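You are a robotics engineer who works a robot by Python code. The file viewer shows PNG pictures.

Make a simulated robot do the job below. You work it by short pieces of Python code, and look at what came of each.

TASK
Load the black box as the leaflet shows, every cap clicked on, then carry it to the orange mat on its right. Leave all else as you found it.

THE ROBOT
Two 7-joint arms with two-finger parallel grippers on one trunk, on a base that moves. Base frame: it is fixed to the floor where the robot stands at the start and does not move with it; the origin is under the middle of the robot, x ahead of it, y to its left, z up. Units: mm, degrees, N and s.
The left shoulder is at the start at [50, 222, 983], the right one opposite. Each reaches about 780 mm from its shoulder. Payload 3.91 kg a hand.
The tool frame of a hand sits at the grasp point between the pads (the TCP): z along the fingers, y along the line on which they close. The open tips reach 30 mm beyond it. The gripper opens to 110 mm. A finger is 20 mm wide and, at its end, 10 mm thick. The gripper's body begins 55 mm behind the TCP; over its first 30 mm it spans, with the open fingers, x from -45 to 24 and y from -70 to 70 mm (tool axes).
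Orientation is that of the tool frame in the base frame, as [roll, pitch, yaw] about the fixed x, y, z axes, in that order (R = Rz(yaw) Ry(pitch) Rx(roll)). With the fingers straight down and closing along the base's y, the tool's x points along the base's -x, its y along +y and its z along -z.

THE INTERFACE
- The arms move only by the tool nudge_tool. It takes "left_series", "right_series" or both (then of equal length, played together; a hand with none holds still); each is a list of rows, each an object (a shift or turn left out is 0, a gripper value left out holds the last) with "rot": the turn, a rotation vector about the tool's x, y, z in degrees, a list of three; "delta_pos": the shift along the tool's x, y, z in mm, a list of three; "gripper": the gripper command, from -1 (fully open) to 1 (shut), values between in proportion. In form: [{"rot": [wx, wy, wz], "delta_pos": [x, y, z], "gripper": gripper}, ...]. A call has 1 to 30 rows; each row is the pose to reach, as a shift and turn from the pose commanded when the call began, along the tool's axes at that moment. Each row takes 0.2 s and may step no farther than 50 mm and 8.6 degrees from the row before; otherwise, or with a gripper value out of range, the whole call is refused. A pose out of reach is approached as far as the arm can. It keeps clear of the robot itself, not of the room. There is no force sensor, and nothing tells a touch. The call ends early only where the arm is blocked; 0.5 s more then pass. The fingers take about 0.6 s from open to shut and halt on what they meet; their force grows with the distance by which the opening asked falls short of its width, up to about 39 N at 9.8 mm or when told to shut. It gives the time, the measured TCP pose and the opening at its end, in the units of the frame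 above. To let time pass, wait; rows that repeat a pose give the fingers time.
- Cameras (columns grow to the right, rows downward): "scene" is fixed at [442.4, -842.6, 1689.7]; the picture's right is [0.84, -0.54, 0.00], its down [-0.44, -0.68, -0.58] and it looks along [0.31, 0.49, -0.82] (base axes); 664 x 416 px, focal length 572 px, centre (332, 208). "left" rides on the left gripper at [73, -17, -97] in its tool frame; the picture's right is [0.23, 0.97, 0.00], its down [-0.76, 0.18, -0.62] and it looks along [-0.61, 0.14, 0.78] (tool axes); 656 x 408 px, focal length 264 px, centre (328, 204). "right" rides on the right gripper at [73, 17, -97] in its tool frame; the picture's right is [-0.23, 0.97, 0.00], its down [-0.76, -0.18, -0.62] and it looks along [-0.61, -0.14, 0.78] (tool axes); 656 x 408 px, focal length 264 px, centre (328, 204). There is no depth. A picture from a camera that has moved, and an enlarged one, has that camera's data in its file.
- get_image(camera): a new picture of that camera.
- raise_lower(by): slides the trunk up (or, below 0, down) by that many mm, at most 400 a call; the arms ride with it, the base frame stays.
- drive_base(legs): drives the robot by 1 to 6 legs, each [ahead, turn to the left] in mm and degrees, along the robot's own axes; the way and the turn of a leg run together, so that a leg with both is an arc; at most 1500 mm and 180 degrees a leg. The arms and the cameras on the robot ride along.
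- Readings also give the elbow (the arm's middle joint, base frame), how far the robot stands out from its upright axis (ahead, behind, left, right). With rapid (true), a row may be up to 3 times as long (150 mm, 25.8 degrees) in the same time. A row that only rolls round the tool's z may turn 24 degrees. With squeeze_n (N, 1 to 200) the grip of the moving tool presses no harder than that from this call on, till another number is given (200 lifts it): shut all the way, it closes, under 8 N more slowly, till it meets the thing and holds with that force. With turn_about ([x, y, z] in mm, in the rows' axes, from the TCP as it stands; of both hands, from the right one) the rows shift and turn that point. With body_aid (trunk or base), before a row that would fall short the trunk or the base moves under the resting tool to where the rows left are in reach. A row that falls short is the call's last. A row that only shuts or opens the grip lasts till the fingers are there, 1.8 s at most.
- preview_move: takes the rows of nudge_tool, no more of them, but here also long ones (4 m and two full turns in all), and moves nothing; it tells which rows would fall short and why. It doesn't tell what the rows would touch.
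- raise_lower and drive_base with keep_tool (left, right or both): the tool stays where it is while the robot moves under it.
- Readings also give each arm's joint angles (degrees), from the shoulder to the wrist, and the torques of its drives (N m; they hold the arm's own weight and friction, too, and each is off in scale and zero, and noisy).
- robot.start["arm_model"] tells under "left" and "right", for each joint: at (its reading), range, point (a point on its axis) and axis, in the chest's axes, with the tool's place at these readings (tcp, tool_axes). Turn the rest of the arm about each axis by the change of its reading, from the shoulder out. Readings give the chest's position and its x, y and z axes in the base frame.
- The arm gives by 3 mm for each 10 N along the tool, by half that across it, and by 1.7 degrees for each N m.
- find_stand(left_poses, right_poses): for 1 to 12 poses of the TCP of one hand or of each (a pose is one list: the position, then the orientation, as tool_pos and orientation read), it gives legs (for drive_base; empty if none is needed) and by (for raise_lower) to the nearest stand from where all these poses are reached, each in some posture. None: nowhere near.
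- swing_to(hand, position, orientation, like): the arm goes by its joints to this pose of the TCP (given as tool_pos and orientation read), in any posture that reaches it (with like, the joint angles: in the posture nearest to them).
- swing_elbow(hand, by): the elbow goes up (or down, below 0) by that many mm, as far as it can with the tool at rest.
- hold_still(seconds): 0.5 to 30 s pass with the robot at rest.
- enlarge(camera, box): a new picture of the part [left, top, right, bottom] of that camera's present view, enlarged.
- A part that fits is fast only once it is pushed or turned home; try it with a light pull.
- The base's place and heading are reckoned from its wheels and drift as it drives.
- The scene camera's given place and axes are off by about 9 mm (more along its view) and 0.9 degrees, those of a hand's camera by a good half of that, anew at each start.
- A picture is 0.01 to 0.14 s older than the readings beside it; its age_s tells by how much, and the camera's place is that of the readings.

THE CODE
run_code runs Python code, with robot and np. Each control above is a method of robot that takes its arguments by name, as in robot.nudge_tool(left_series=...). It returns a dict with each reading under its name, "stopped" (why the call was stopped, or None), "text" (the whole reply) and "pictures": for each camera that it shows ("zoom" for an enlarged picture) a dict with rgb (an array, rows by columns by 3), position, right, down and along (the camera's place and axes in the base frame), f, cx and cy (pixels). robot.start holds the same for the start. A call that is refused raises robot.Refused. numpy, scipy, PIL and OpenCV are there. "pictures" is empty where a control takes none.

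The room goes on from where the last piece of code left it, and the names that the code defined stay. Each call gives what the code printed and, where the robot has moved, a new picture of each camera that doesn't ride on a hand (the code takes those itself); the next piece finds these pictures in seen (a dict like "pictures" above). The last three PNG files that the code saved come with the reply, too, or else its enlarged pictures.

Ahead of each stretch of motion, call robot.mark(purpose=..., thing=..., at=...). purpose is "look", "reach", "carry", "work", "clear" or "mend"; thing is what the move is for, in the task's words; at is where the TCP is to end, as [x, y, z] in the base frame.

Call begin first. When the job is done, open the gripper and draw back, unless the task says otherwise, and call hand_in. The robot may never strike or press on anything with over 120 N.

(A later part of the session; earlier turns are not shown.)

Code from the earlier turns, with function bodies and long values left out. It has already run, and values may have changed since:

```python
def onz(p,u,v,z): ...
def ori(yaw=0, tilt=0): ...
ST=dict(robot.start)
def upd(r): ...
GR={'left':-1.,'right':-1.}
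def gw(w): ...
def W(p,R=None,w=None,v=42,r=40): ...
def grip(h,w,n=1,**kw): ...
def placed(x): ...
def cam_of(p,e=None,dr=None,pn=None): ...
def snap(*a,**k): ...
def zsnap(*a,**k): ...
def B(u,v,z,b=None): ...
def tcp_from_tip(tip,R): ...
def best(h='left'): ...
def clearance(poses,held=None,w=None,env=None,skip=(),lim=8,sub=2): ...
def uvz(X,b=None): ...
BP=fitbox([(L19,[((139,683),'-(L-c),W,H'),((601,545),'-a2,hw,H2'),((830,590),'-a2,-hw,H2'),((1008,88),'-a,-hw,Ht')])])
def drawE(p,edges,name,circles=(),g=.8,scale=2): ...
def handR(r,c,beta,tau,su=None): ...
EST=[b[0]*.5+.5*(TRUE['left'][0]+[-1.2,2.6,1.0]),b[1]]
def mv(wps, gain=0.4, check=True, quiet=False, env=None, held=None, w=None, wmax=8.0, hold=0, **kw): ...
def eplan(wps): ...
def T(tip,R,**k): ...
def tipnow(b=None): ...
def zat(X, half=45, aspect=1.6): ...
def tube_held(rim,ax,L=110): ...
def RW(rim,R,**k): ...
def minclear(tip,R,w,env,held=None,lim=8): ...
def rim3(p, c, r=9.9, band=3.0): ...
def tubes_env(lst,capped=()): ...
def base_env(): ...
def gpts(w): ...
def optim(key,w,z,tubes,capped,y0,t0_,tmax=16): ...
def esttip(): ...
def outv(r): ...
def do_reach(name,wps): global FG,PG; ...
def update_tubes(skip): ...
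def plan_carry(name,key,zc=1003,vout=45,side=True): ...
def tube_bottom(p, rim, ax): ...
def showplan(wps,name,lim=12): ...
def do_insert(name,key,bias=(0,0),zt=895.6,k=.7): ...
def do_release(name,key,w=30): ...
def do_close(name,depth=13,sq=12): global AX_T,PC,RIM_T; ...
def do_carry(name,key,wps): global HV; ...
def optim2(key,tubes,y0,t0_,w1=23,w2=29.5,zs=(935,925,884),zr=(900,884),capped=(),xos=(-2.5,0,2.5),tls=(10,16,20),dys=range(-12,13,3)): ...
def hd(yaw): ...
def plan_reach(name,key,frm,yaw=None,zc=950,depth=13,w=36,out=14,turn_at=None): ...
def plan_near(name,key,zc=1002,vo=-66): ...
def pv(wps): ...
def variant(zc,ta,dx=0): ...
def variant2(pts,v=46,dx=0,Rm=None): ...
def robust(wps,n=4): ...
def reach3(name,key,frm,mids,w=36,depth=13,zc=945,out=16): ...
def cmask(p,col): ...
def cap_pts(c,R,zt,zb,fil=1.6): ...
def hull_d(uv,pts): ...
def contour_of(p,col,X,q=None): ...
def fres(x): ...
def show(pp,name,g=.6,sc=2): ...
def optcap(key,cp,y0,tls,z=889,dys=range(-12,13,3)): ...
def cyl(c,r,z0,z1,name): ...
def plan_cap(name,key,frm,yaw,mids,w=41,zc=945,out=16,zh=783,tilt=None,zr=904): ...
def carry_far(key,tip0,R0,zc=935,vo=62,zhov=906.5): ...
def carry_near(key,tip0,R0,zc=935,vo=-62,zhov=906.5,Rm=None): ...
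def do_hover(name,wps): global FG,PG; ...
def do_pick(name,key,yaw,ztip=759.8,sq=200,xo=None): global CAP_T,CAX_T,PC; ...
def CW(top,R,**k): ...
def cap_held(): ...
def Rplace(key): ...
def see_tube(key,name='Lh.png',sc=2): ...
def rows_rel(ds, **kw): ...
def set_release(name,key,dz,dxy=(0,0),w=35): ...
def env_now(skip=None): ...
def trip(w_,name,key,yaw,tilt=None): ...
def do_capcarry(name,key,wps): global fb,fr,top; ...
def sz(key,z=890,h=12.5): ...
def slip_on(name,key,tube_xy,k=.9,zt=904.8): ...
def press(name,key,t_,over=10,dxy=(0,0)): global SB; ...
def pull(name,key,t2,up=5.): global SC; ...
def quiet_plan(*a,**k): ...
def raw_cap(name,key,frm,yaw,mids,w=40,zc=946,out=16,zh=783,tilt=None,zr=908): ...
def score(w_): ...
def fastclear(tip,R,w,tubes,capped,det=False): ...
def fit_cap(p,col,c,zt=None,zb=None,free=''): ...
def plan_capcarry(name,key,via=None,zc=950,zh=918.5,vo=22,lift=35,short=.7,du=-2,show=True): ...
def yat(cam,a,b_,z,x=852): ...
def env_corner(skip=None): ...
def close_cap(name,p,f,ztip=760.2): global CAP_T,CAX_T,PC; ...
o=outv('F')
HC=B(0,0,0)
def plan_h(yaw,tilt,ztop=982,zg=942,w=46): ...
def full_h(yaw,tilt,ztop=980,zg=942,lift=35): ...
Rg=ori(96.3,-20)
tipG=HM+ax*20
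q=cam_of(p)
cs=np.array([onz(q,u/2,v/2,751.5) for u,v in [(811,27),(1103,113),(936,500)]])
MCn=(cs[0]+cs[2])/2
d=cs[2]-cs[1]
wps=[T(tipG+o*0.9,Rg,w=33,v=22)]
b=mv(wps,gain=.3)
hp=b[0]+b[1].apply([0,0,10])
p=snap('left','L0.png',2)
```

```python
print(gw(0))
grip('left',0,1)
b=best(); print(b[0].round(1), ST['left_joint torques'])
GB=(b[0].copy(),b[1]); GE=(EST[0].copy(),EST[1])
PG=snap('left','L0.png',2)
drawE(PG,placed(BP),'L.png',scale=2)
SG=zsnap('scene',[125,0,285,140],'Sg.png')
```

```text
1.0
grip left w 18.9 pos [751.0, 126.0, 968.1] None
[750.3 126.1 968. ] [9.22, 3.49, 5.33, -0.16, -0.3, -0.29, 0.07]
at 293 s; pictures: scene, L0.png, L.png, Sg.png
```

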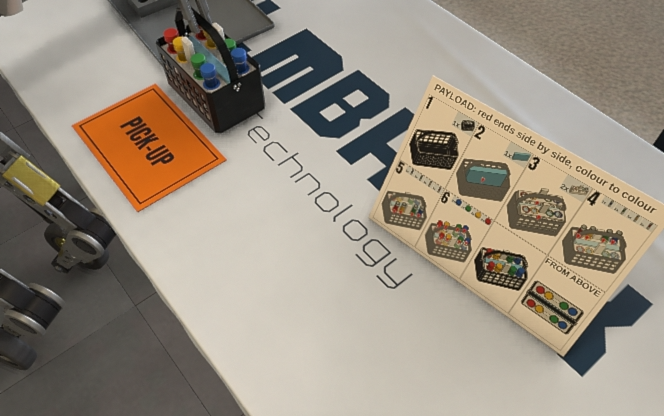

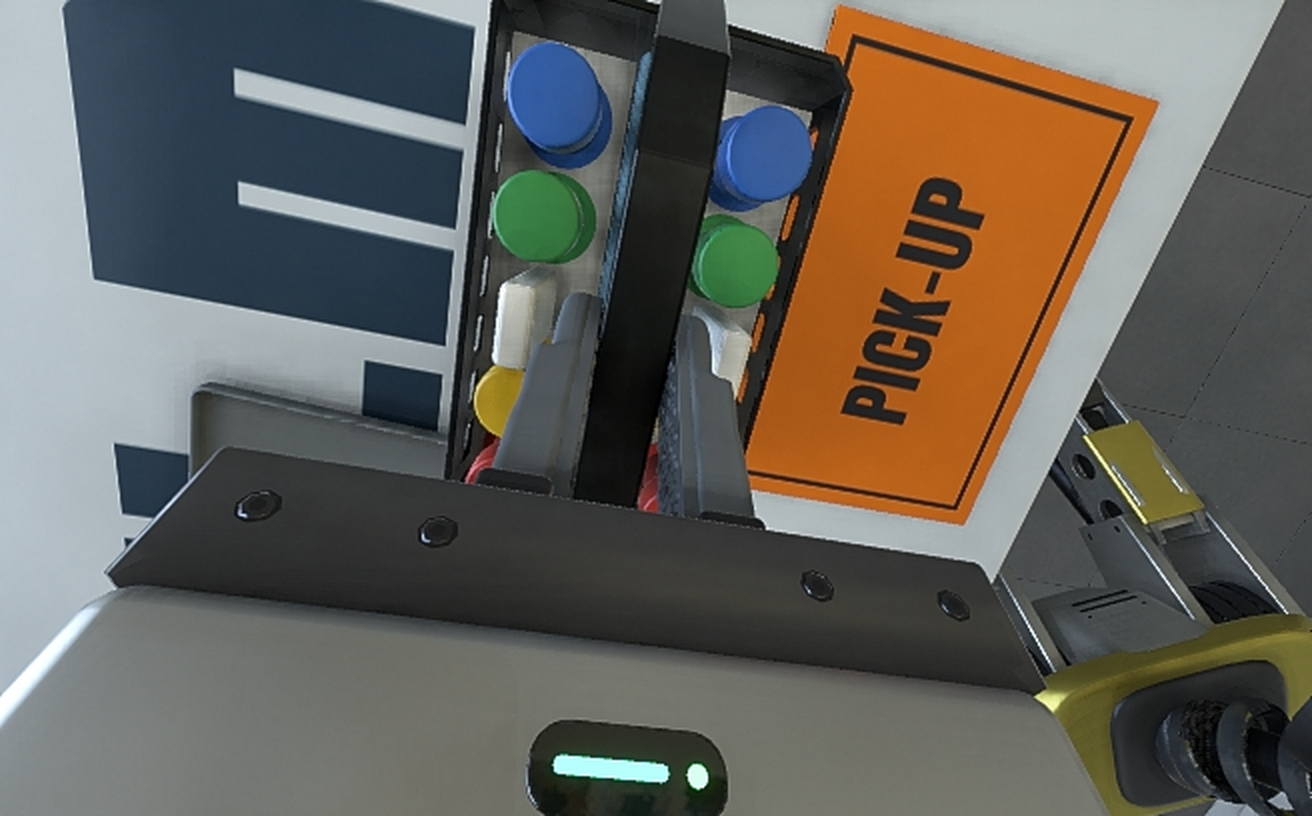

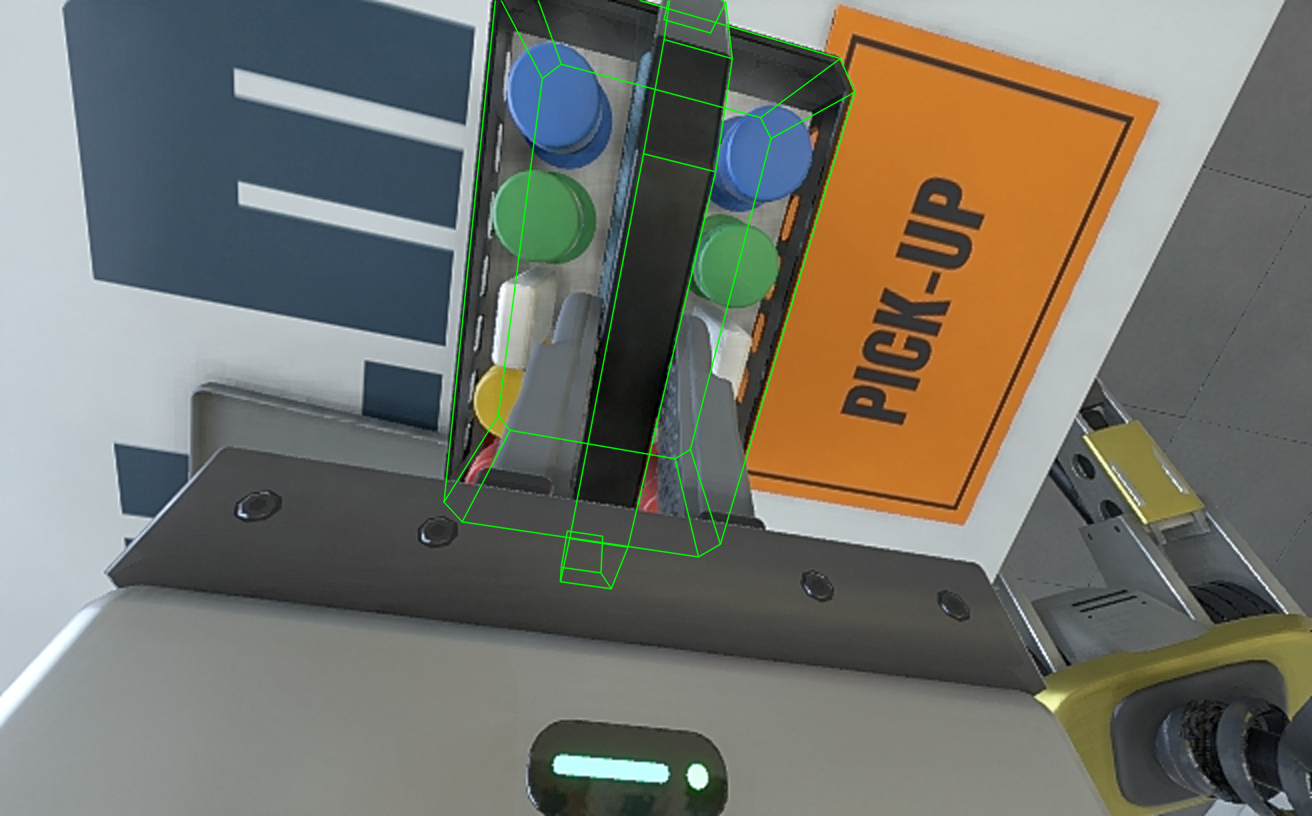

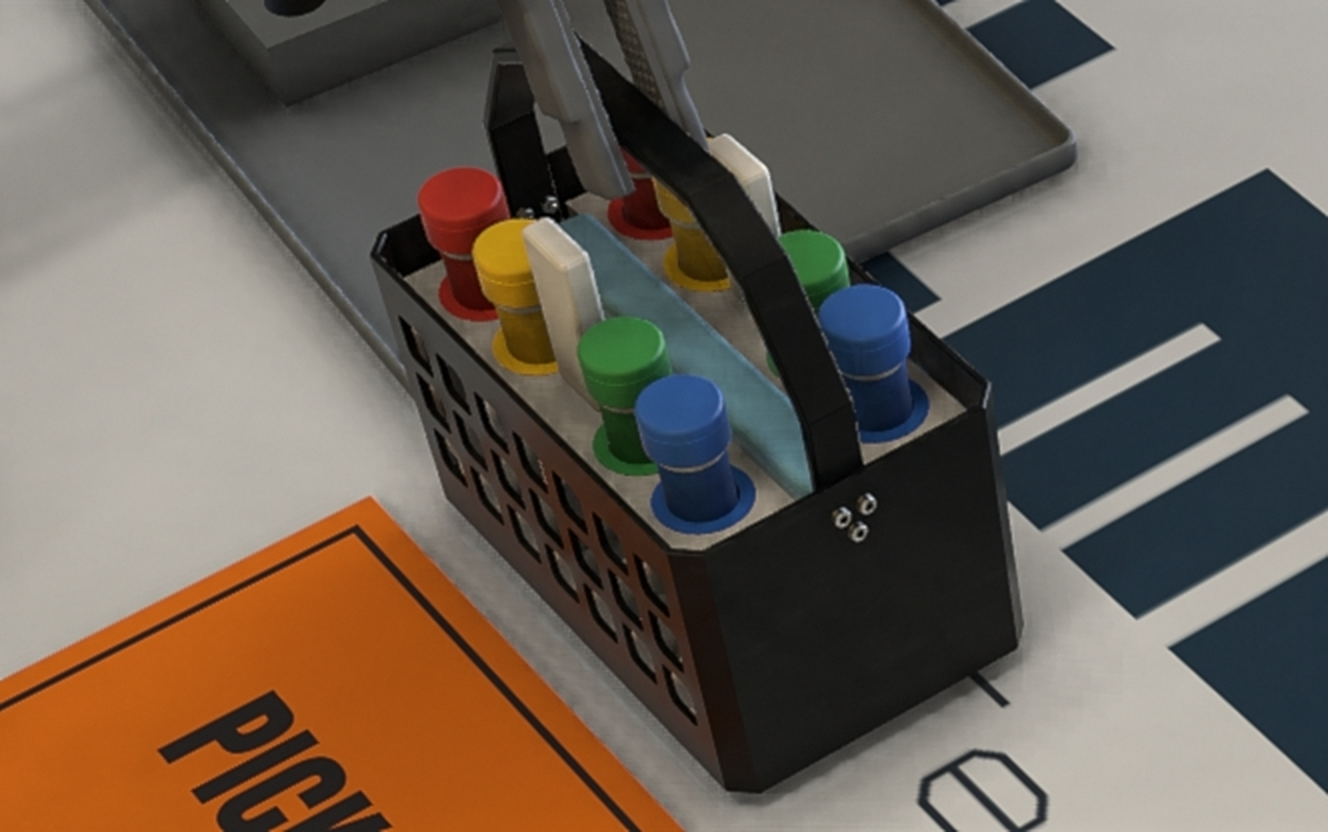

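```python
uu=B(1,0,0)-B(0,0,0)
shift=np.r_[(MCn-HC)[:2],0]
robot.mark(purpose='carry',thing='black box',at=list(GE[0]+shift+[0,0,1.5]))
wps=[W(GE[0]+uu*4+[0,0,42],GE[1],v=13)]
allw=wps+[W(GE[0]+shift+[0,0,42],GE[1],v=22),W(GE[0]+shift+[0,0,0],GE[1],v=13)]
print(score(allw),pv(allw))
b=mv(wps,gain=0)
print('moved',(b[0]-GB[0]).round(1),'rot',np.degrees((b[1]*GB[1].inv()).as_rotvec()).round(2),ST['left_joint torques'])
P1=snap('left','L0.png',2)
S1=zsnap('scene',[125,0,285,140],'Sg.png')
```

```text
(16, 'err', np.float64(0.0), 'min j2', 56, 'min elbow', 989, 'end', array([ 77,  58, -43, 128, -86, 107,  37])) ok
t 294.3 at [ 750.7  120.5 1012.3] err [ 0.1 -0.7  1.5] [0.3 0.1 0.1] w 19.2 q [ 82  68 -43  94 -89 110  -4] elbow z 1009.3
moved [ 0.4 -5.6 44.3] rot [0.51 0.28 0.05] [13.35, 2.44, 8.35, 0.7, -0.12, -1.15, 0.01]
at 294 s; pictures: scene, L0.png, Sg.png
```

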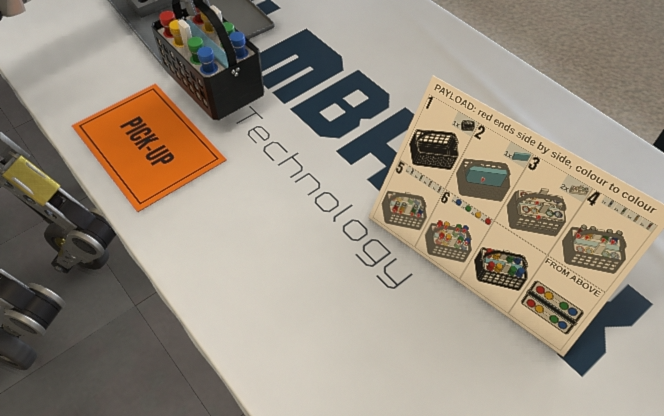

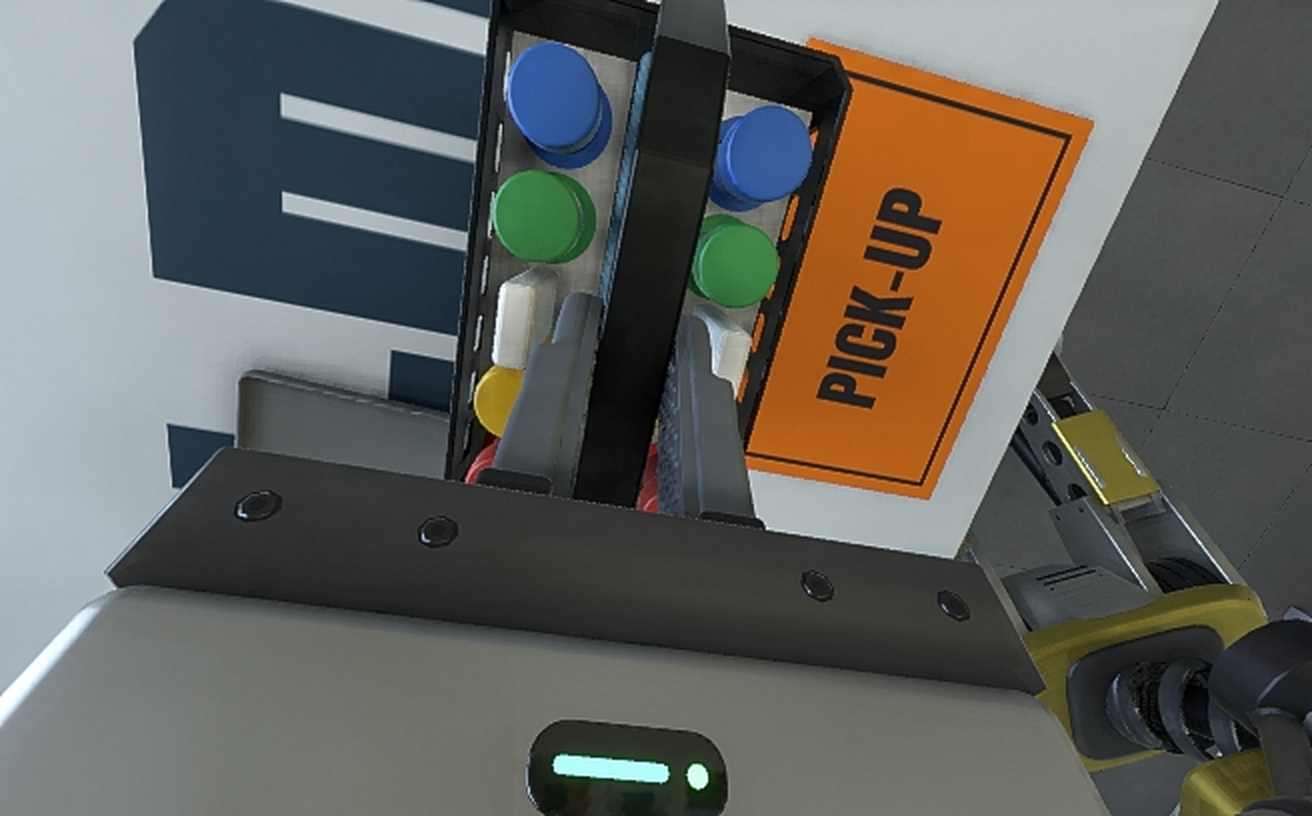

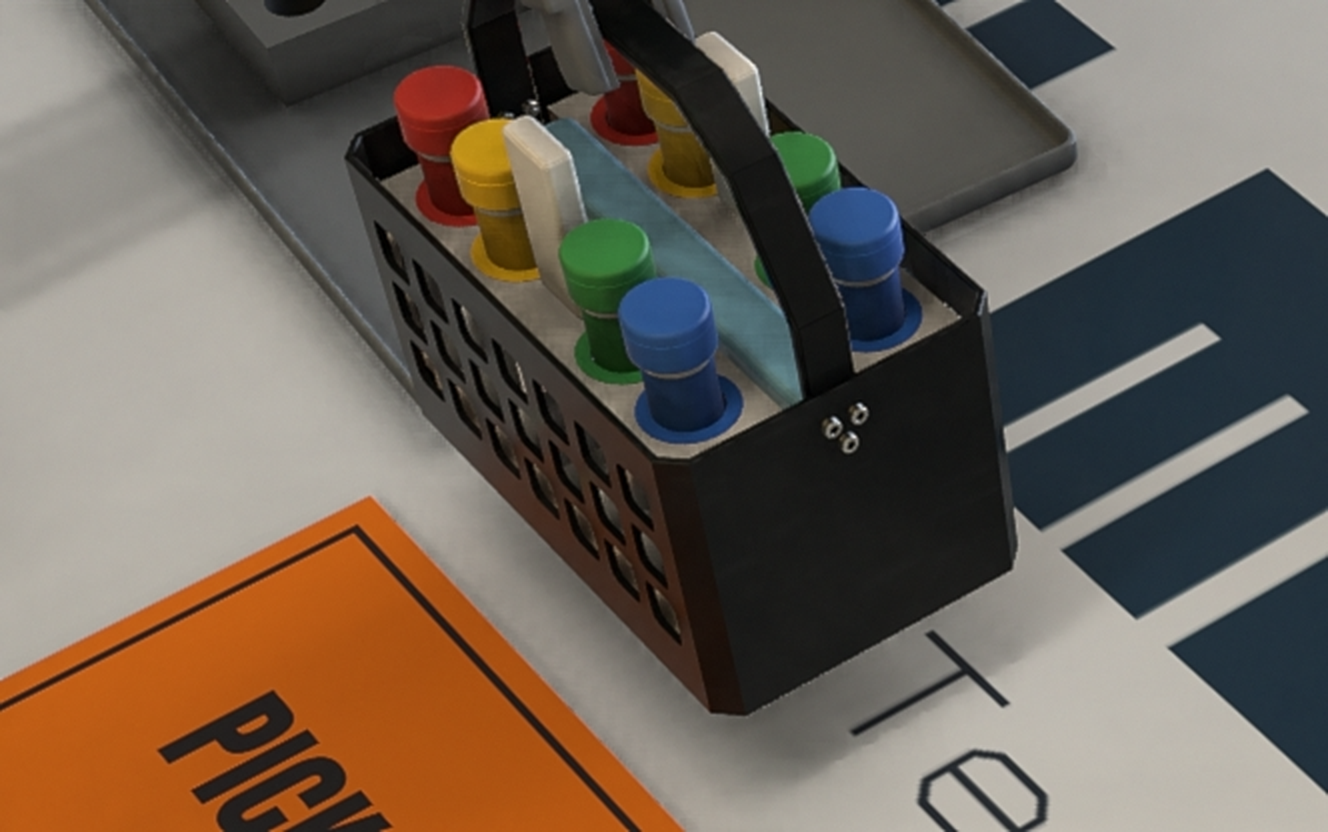

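```python
wps=[W(GE[0]+shift+[0,0,40],GE[1],v=22,r=28),W(GE[0]+shift+[0,0,9],GE[1],v=14)]
ps=eplan(wps)
for p_,R_,g_ in ps: print((p_-GE[0]).round(1),g_)
b=mv(wps,gain=0)
print('moved',(b[0]-GB[0]).round(1),'want',shift.round(1),'rot',np.degrees((b[1]*GB[1].inv()).as_rotvec()).round(2),ST['left_joint torques'])
P2=snap('left','L0.png',2)
S2=zsnap('scene',[50,20,260,220],'Sg.png')
```

```text
[-11.9  -6.7  41.9] 1.0
[-32.3 -11.3  41.7] 1.0
[-52.8 -15.8  41.4] 1.0
[-73.3 -20.4  41.2] 1.0
[-93.8 -24.9  41. ] 1.0
[-114.3  -29.5   40.8] 1.0
[-134.7  -34.    40.6] 1.0
[-155.2  -38.6   40.3] 1.0
[-175.5  -43.1   38.3] 1.0
[-186.7  -45.6   29. ] 1.0
[-187.3  -45.7   15.7] 1.0
[-187.3  -45.7    9. ] 1.0
t 297.3 at [562.8  78.3 978.7] err [-0.1 -1.1  0.9] [0.4 0.1 0. ] w 19.2 q [ 89  62 -56 126 -82 101  37] elbow z 1022.7
moved [-187.5  -47.8   10.7] want [-187.3  -45.7    0. ] rot [0.6  0.27 0.03] [12.75, 0.42, 7.74, -2.29, -0.72, -0.94, 0.07]
at 297 s; pictures: scene, L0.png, Sg.png
```

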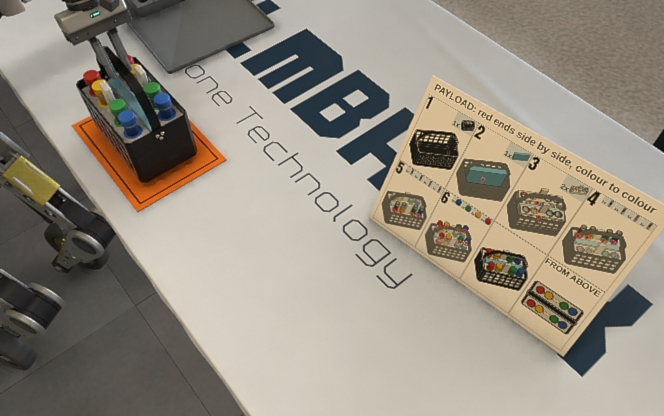

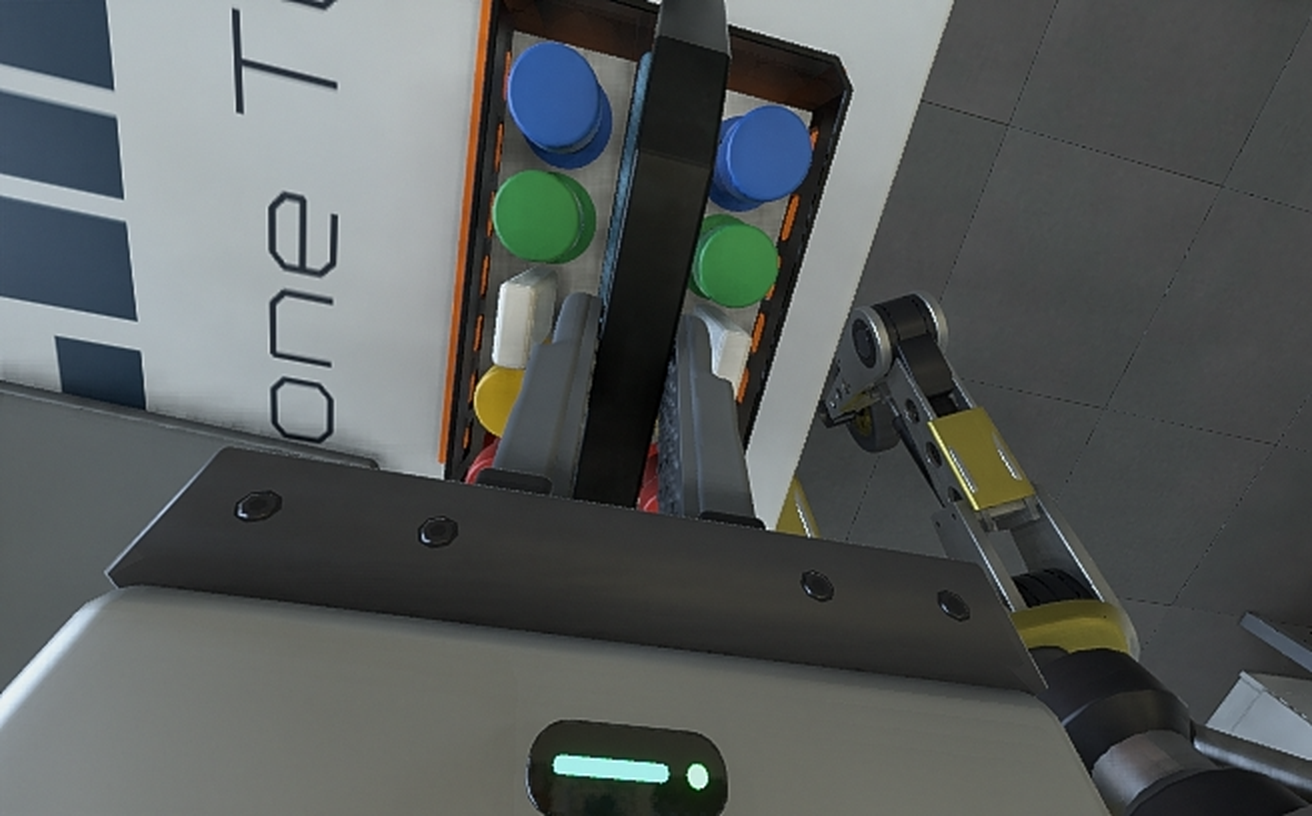

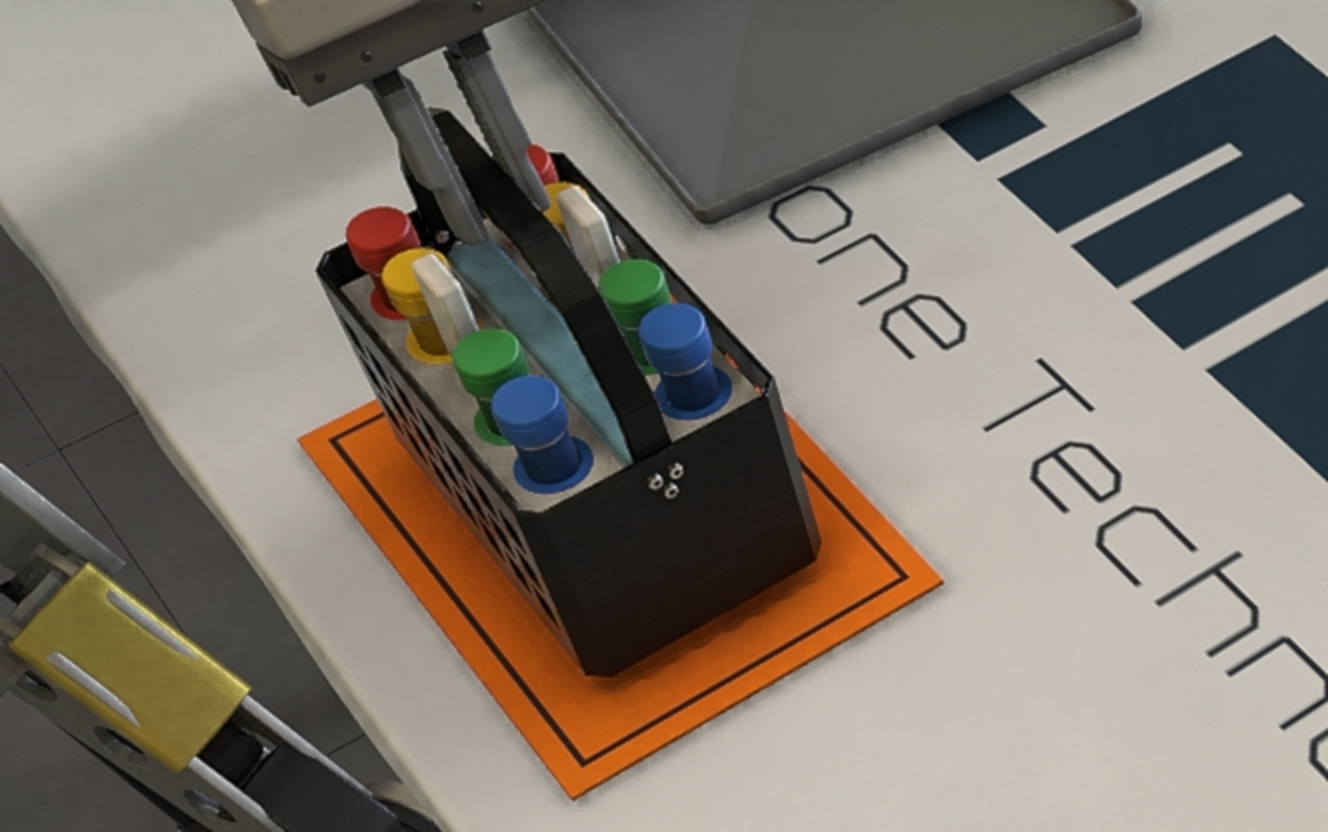

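```python
CAP_T=np.array([0,0,10.])
r=rows_rel([[0,0,-5],[0,0,-8],[0,0,-10]])
b=best(); print('moved',(b[0]-GB[0]).round(1),'rot',np.degrees((b[1]*GB[1].inv()).as_rotvec()).round(2))
P3=snap('left','L0.png',2)
S3=zsnap('scene',[50,20,260,220],'Sg.png')
```

```text
t 298.3 top [564.8  75.8 963.5] EST top [563.3  76.  958.4] w 19.2 tq [10.0, 0.17, 5.8, -2.52, -0.84, -0.56, 0.16] rot [ 0.  -0.1 -0. ]
moved [-185.9  -47.     4.9] rot [ 0.19  0.01 -0.02]
at 298 s; pictures: scene, L0.png, Sg.png
```

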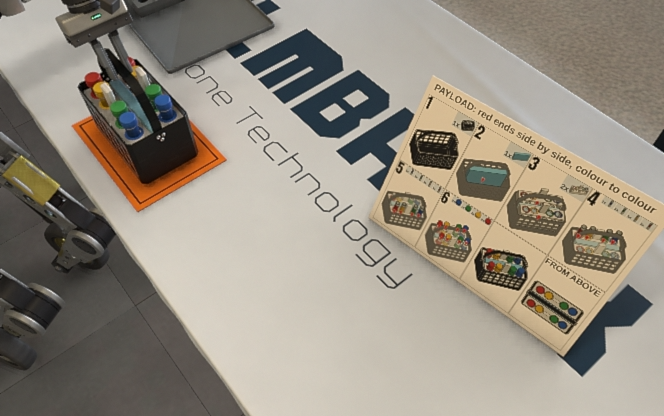

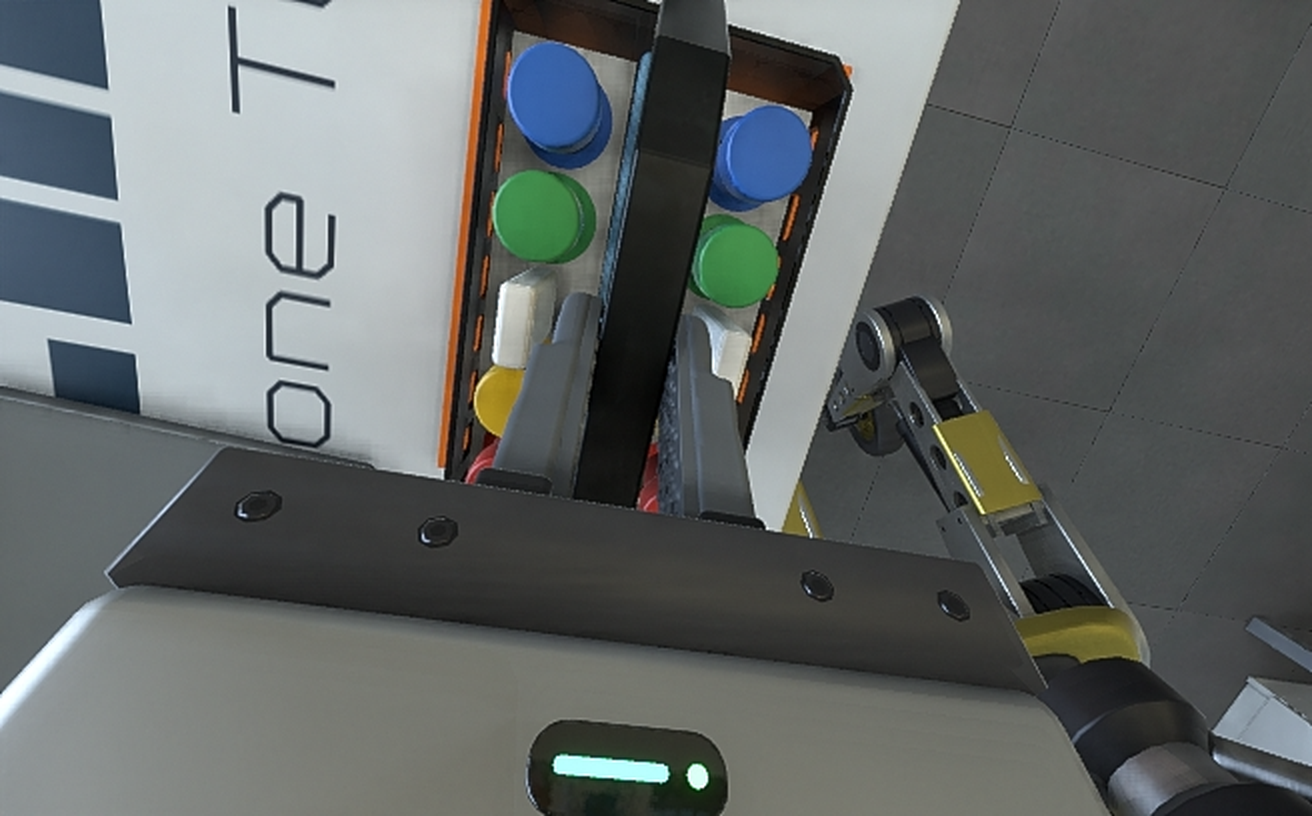

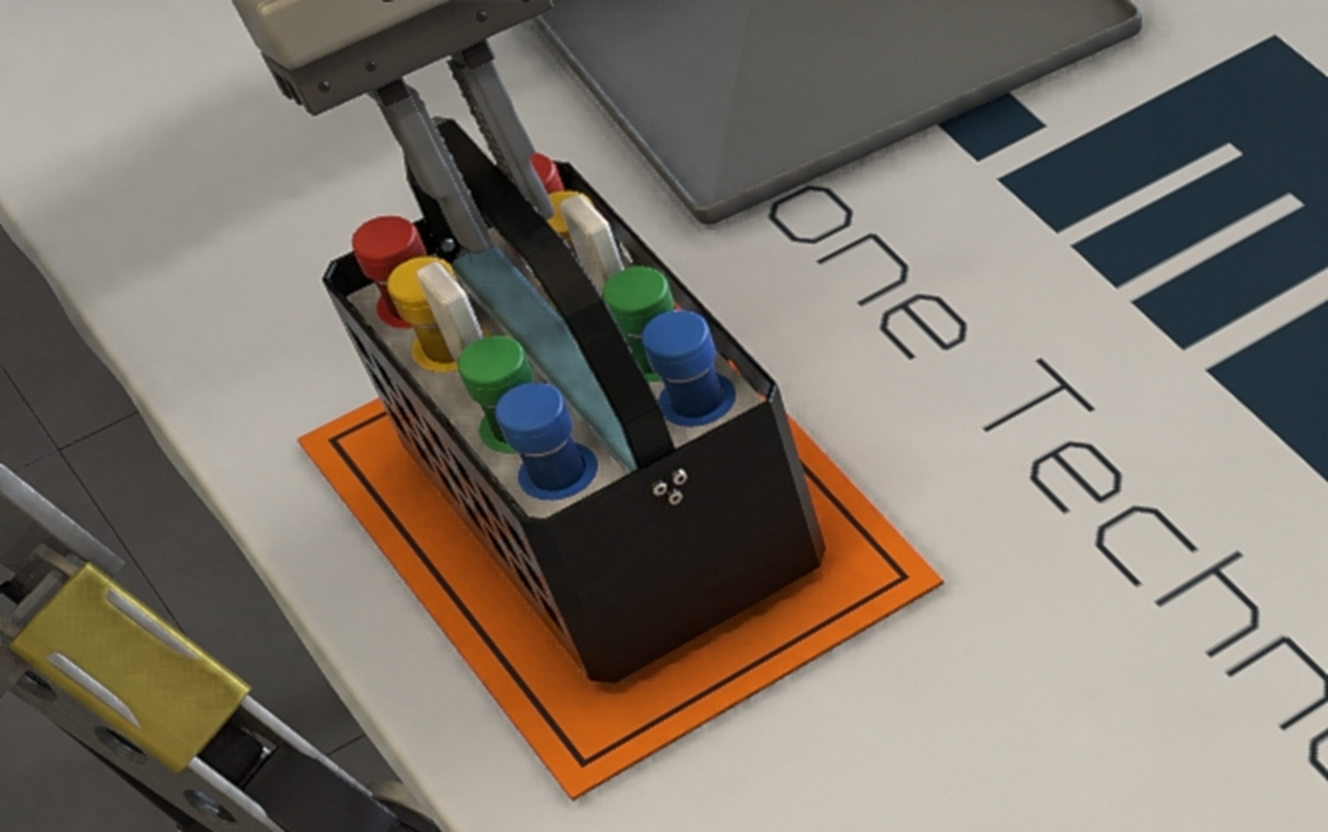

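```python
BPn=np.array(BP,float); BPn[:2]+=(b[0]-GB[0])[:2]; BPn[2]+=4
p0=EST[0].copy(); R0=EST[1]
back=-uu
wps=[W(p0+back*10+[0,0,50],R0,w=56,v=26,r=20),W(p0+back*75+[0,0,115],ori(96.3,-25),w=110,v=40)]
robot.mark(purpose='clear',thing='black box',at=list(wps[-1]['p']))
g0=GR['left']; GR['left']=gw(38)
print(score(wps),pv(wps)); 
for p_,R_,g_ in eplan(wps): print((p_+R_.apply([0,0,30])).round(1),round(55*(1-g_),1))
ok=pv(wps)=='ok'
GR['left']=g0
if ok:
    r=upd(robot.nudge_tool(left_series=[dict(gripper=gw(38))])); GR['left']=gw(38); print(r['left_width'],r['left_tool_pos'],r['stopped'])
    if r['left_width']>32:
        b=mv(wps,gain=.3)
P4=snap('left','L0.png',2)
S4=zsnap('scene',[50,20,260,220],'Sg.png')
```

```text
(6, 'err', np.float64(0.0), 'min j2', 61, 'min elbow', 1024, 'end', array([103,  67, -45, 124, -64, 112,  38])) ok
[563.8  71.7 952.2] 42.6
[563.3  76.  973.3] 50.2
[562.2  86.  995.5] 61.2
[ 559.8  107.7 1019.9] 80.8
[ 557.3  130.2 1043.7] 100.3
[ 556.   141.4 1055.6] 110.0
38.1 [563.0, 80.0, 971.2] None
t 301.3 at [ 554.1  153.4 1085.1] err [-0.5 -0.6  2.4] [ 0.2  0.  -0. ] w 109.8 q [108  68 -49 124 -63 111  38] elbow z 1063.9
at 301 s; pictures: scene, L0.png, Sg.png
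```

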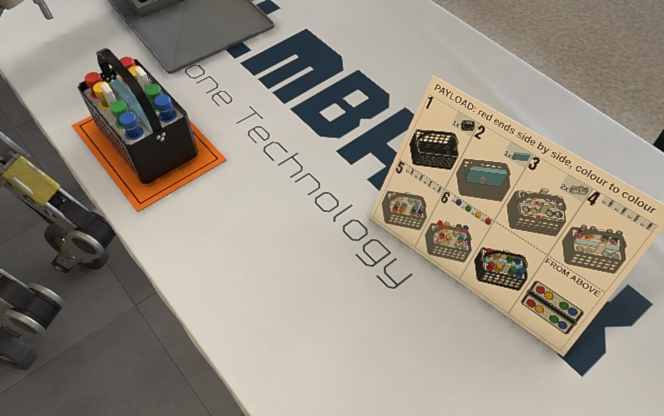

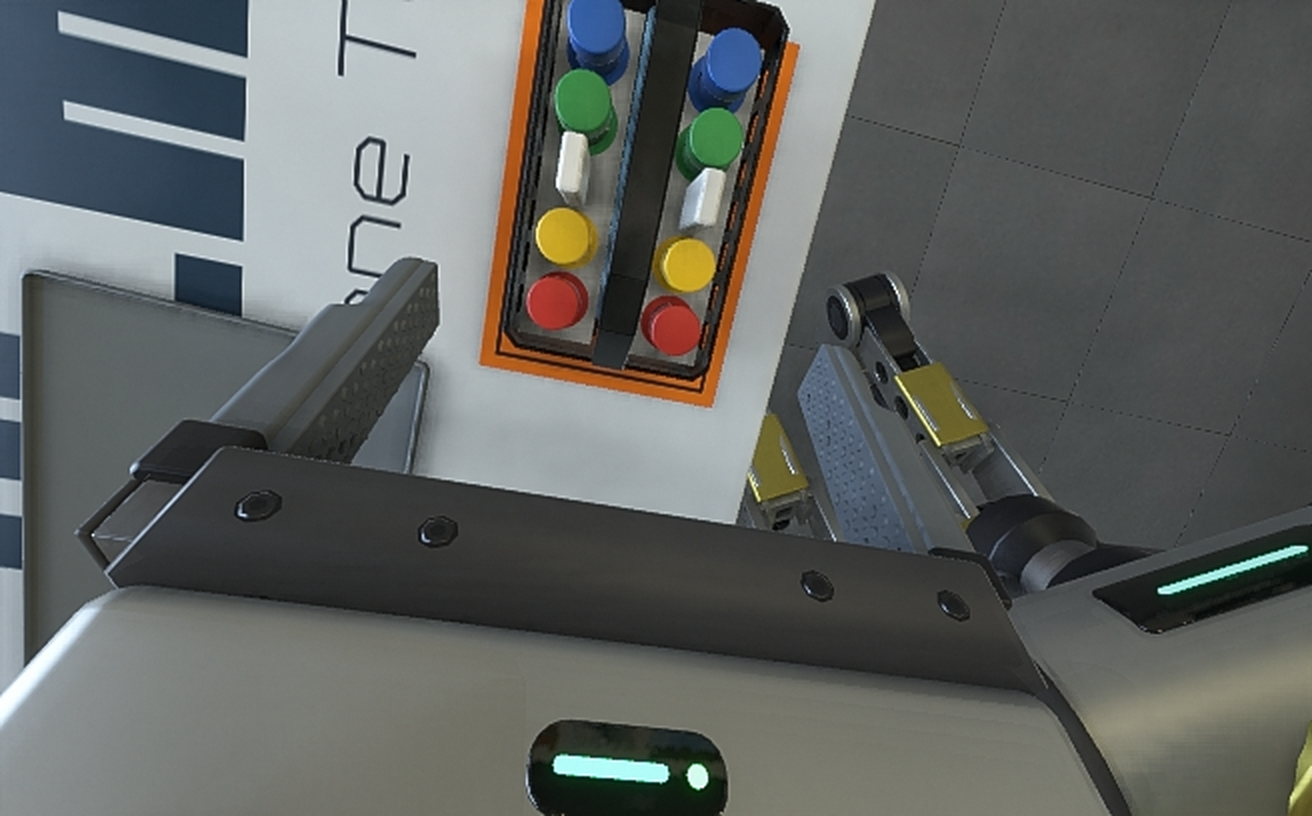

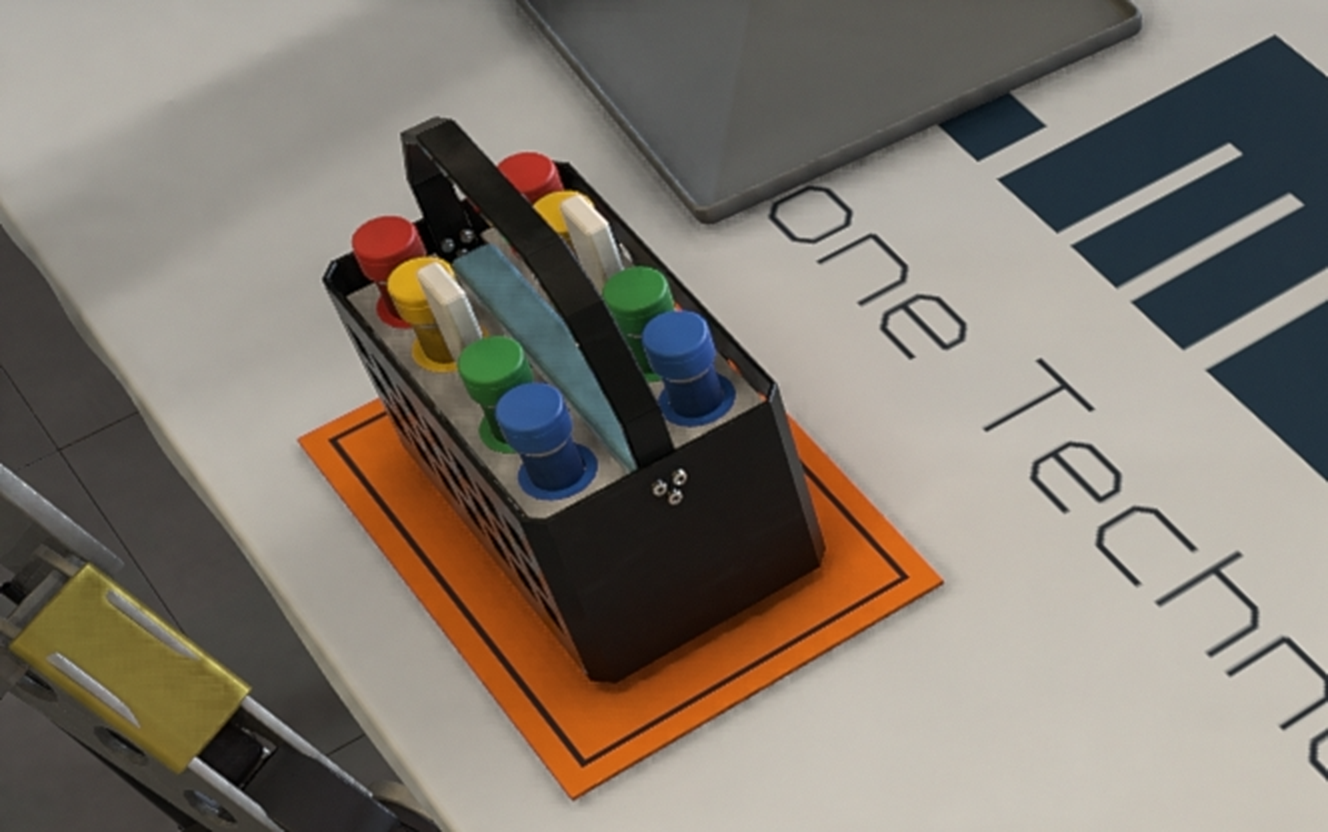

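```python
from PIL import Image
a=robot.start['pictures']['scene']['rgb']; c=robot.get_image(camera='scene')['pictures']['scene']['rgb']
Image.fromarray(np.vstack([a,c]).astype(np.uint8)).resize((996,1248),Image.LANCZOS).save('Cmp.png')
zsnap('scene',[70,45,200,150],'Sg.png')
zsnap('left',[230,0,410,210],'Z1.png')
print(ST['left_width'],ST['right_width'],ST['left_tool_pos'],ST['right_tool_pos'])
```

```text
109.8 109.8 [553.5, 153.4, 1085.2] [147.2, -196.2, 981.1]
at 301 s; pictures: Cmp.png, Sg.png, Z1.png
```

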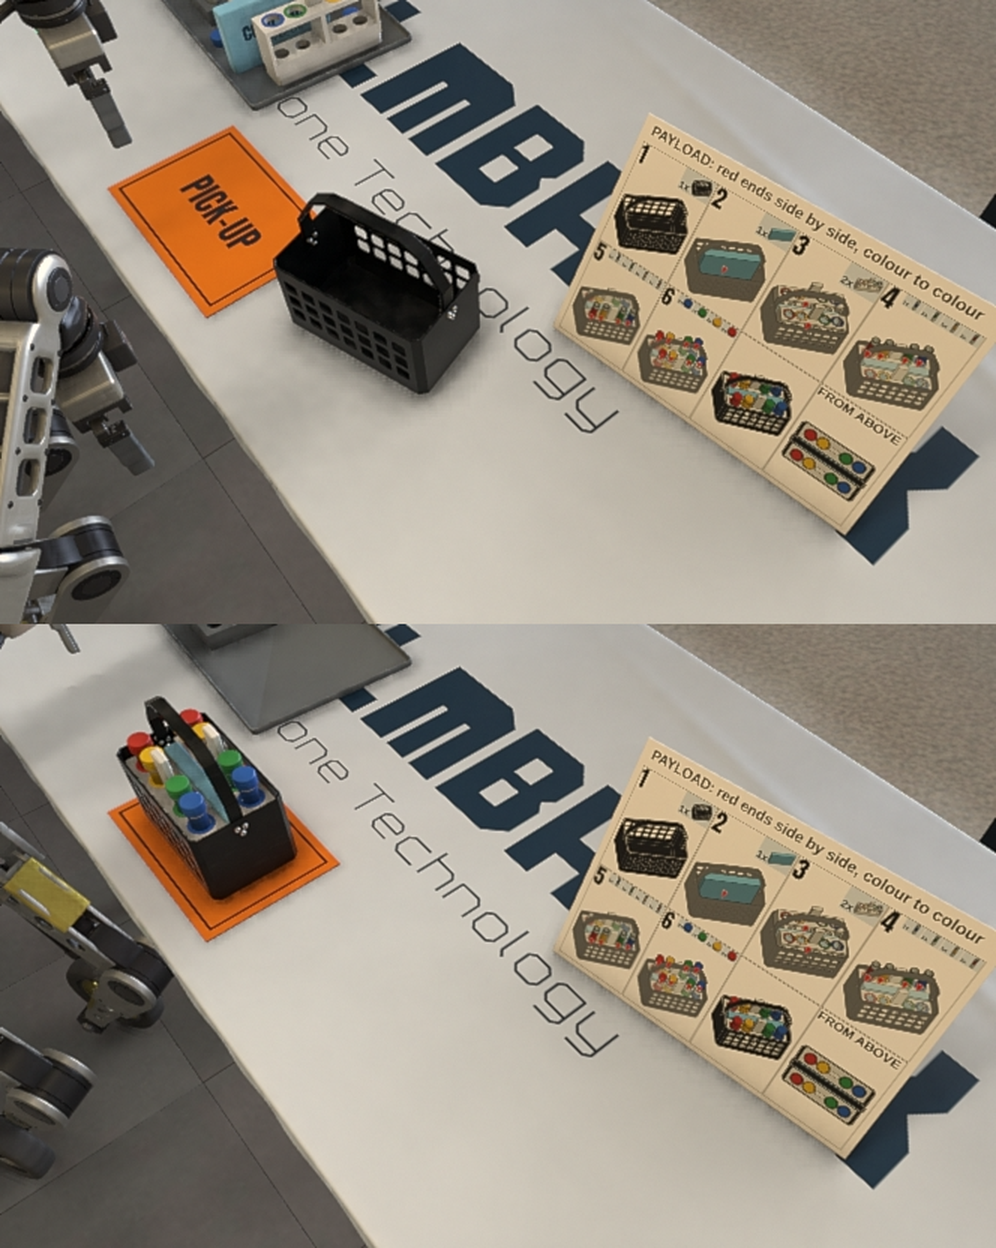

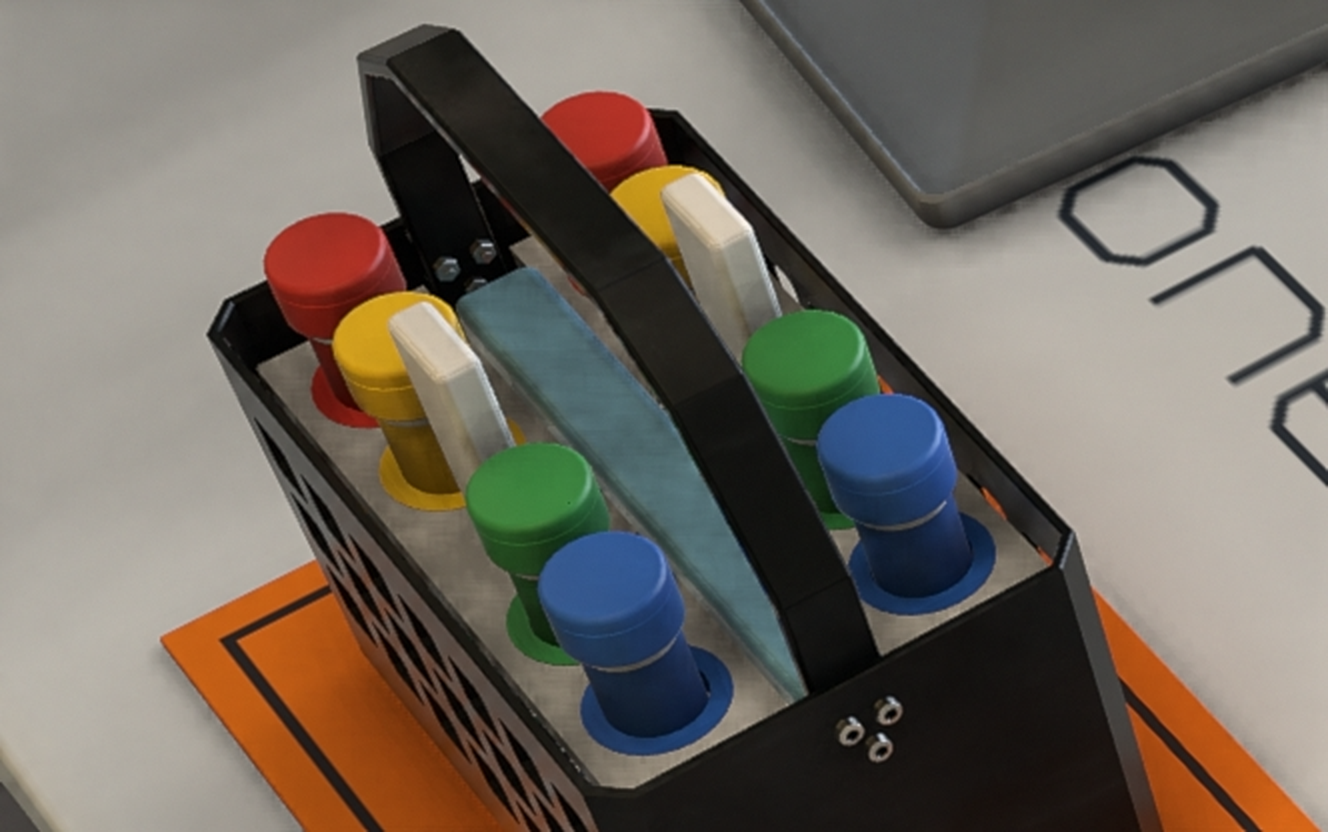

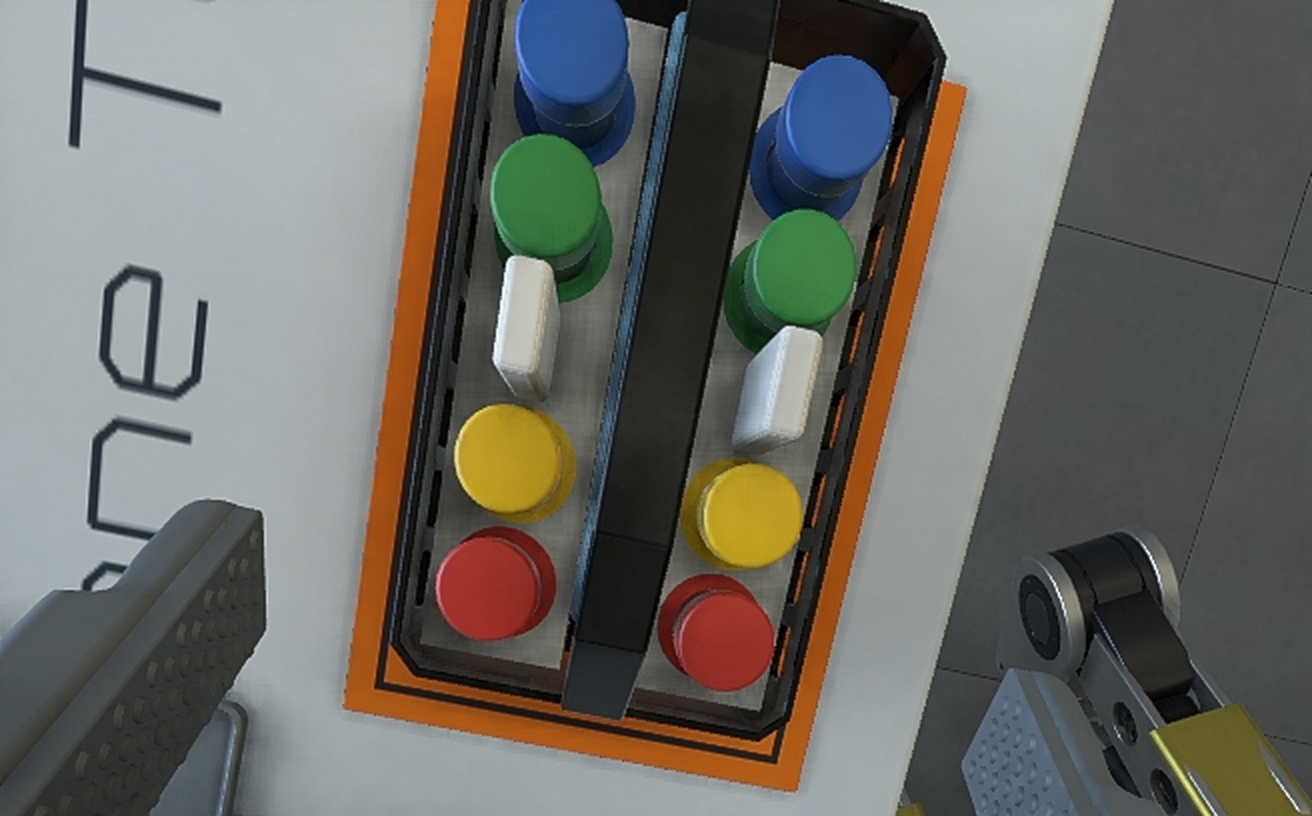

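Request:
hand_in()

```text
Handed in.
```

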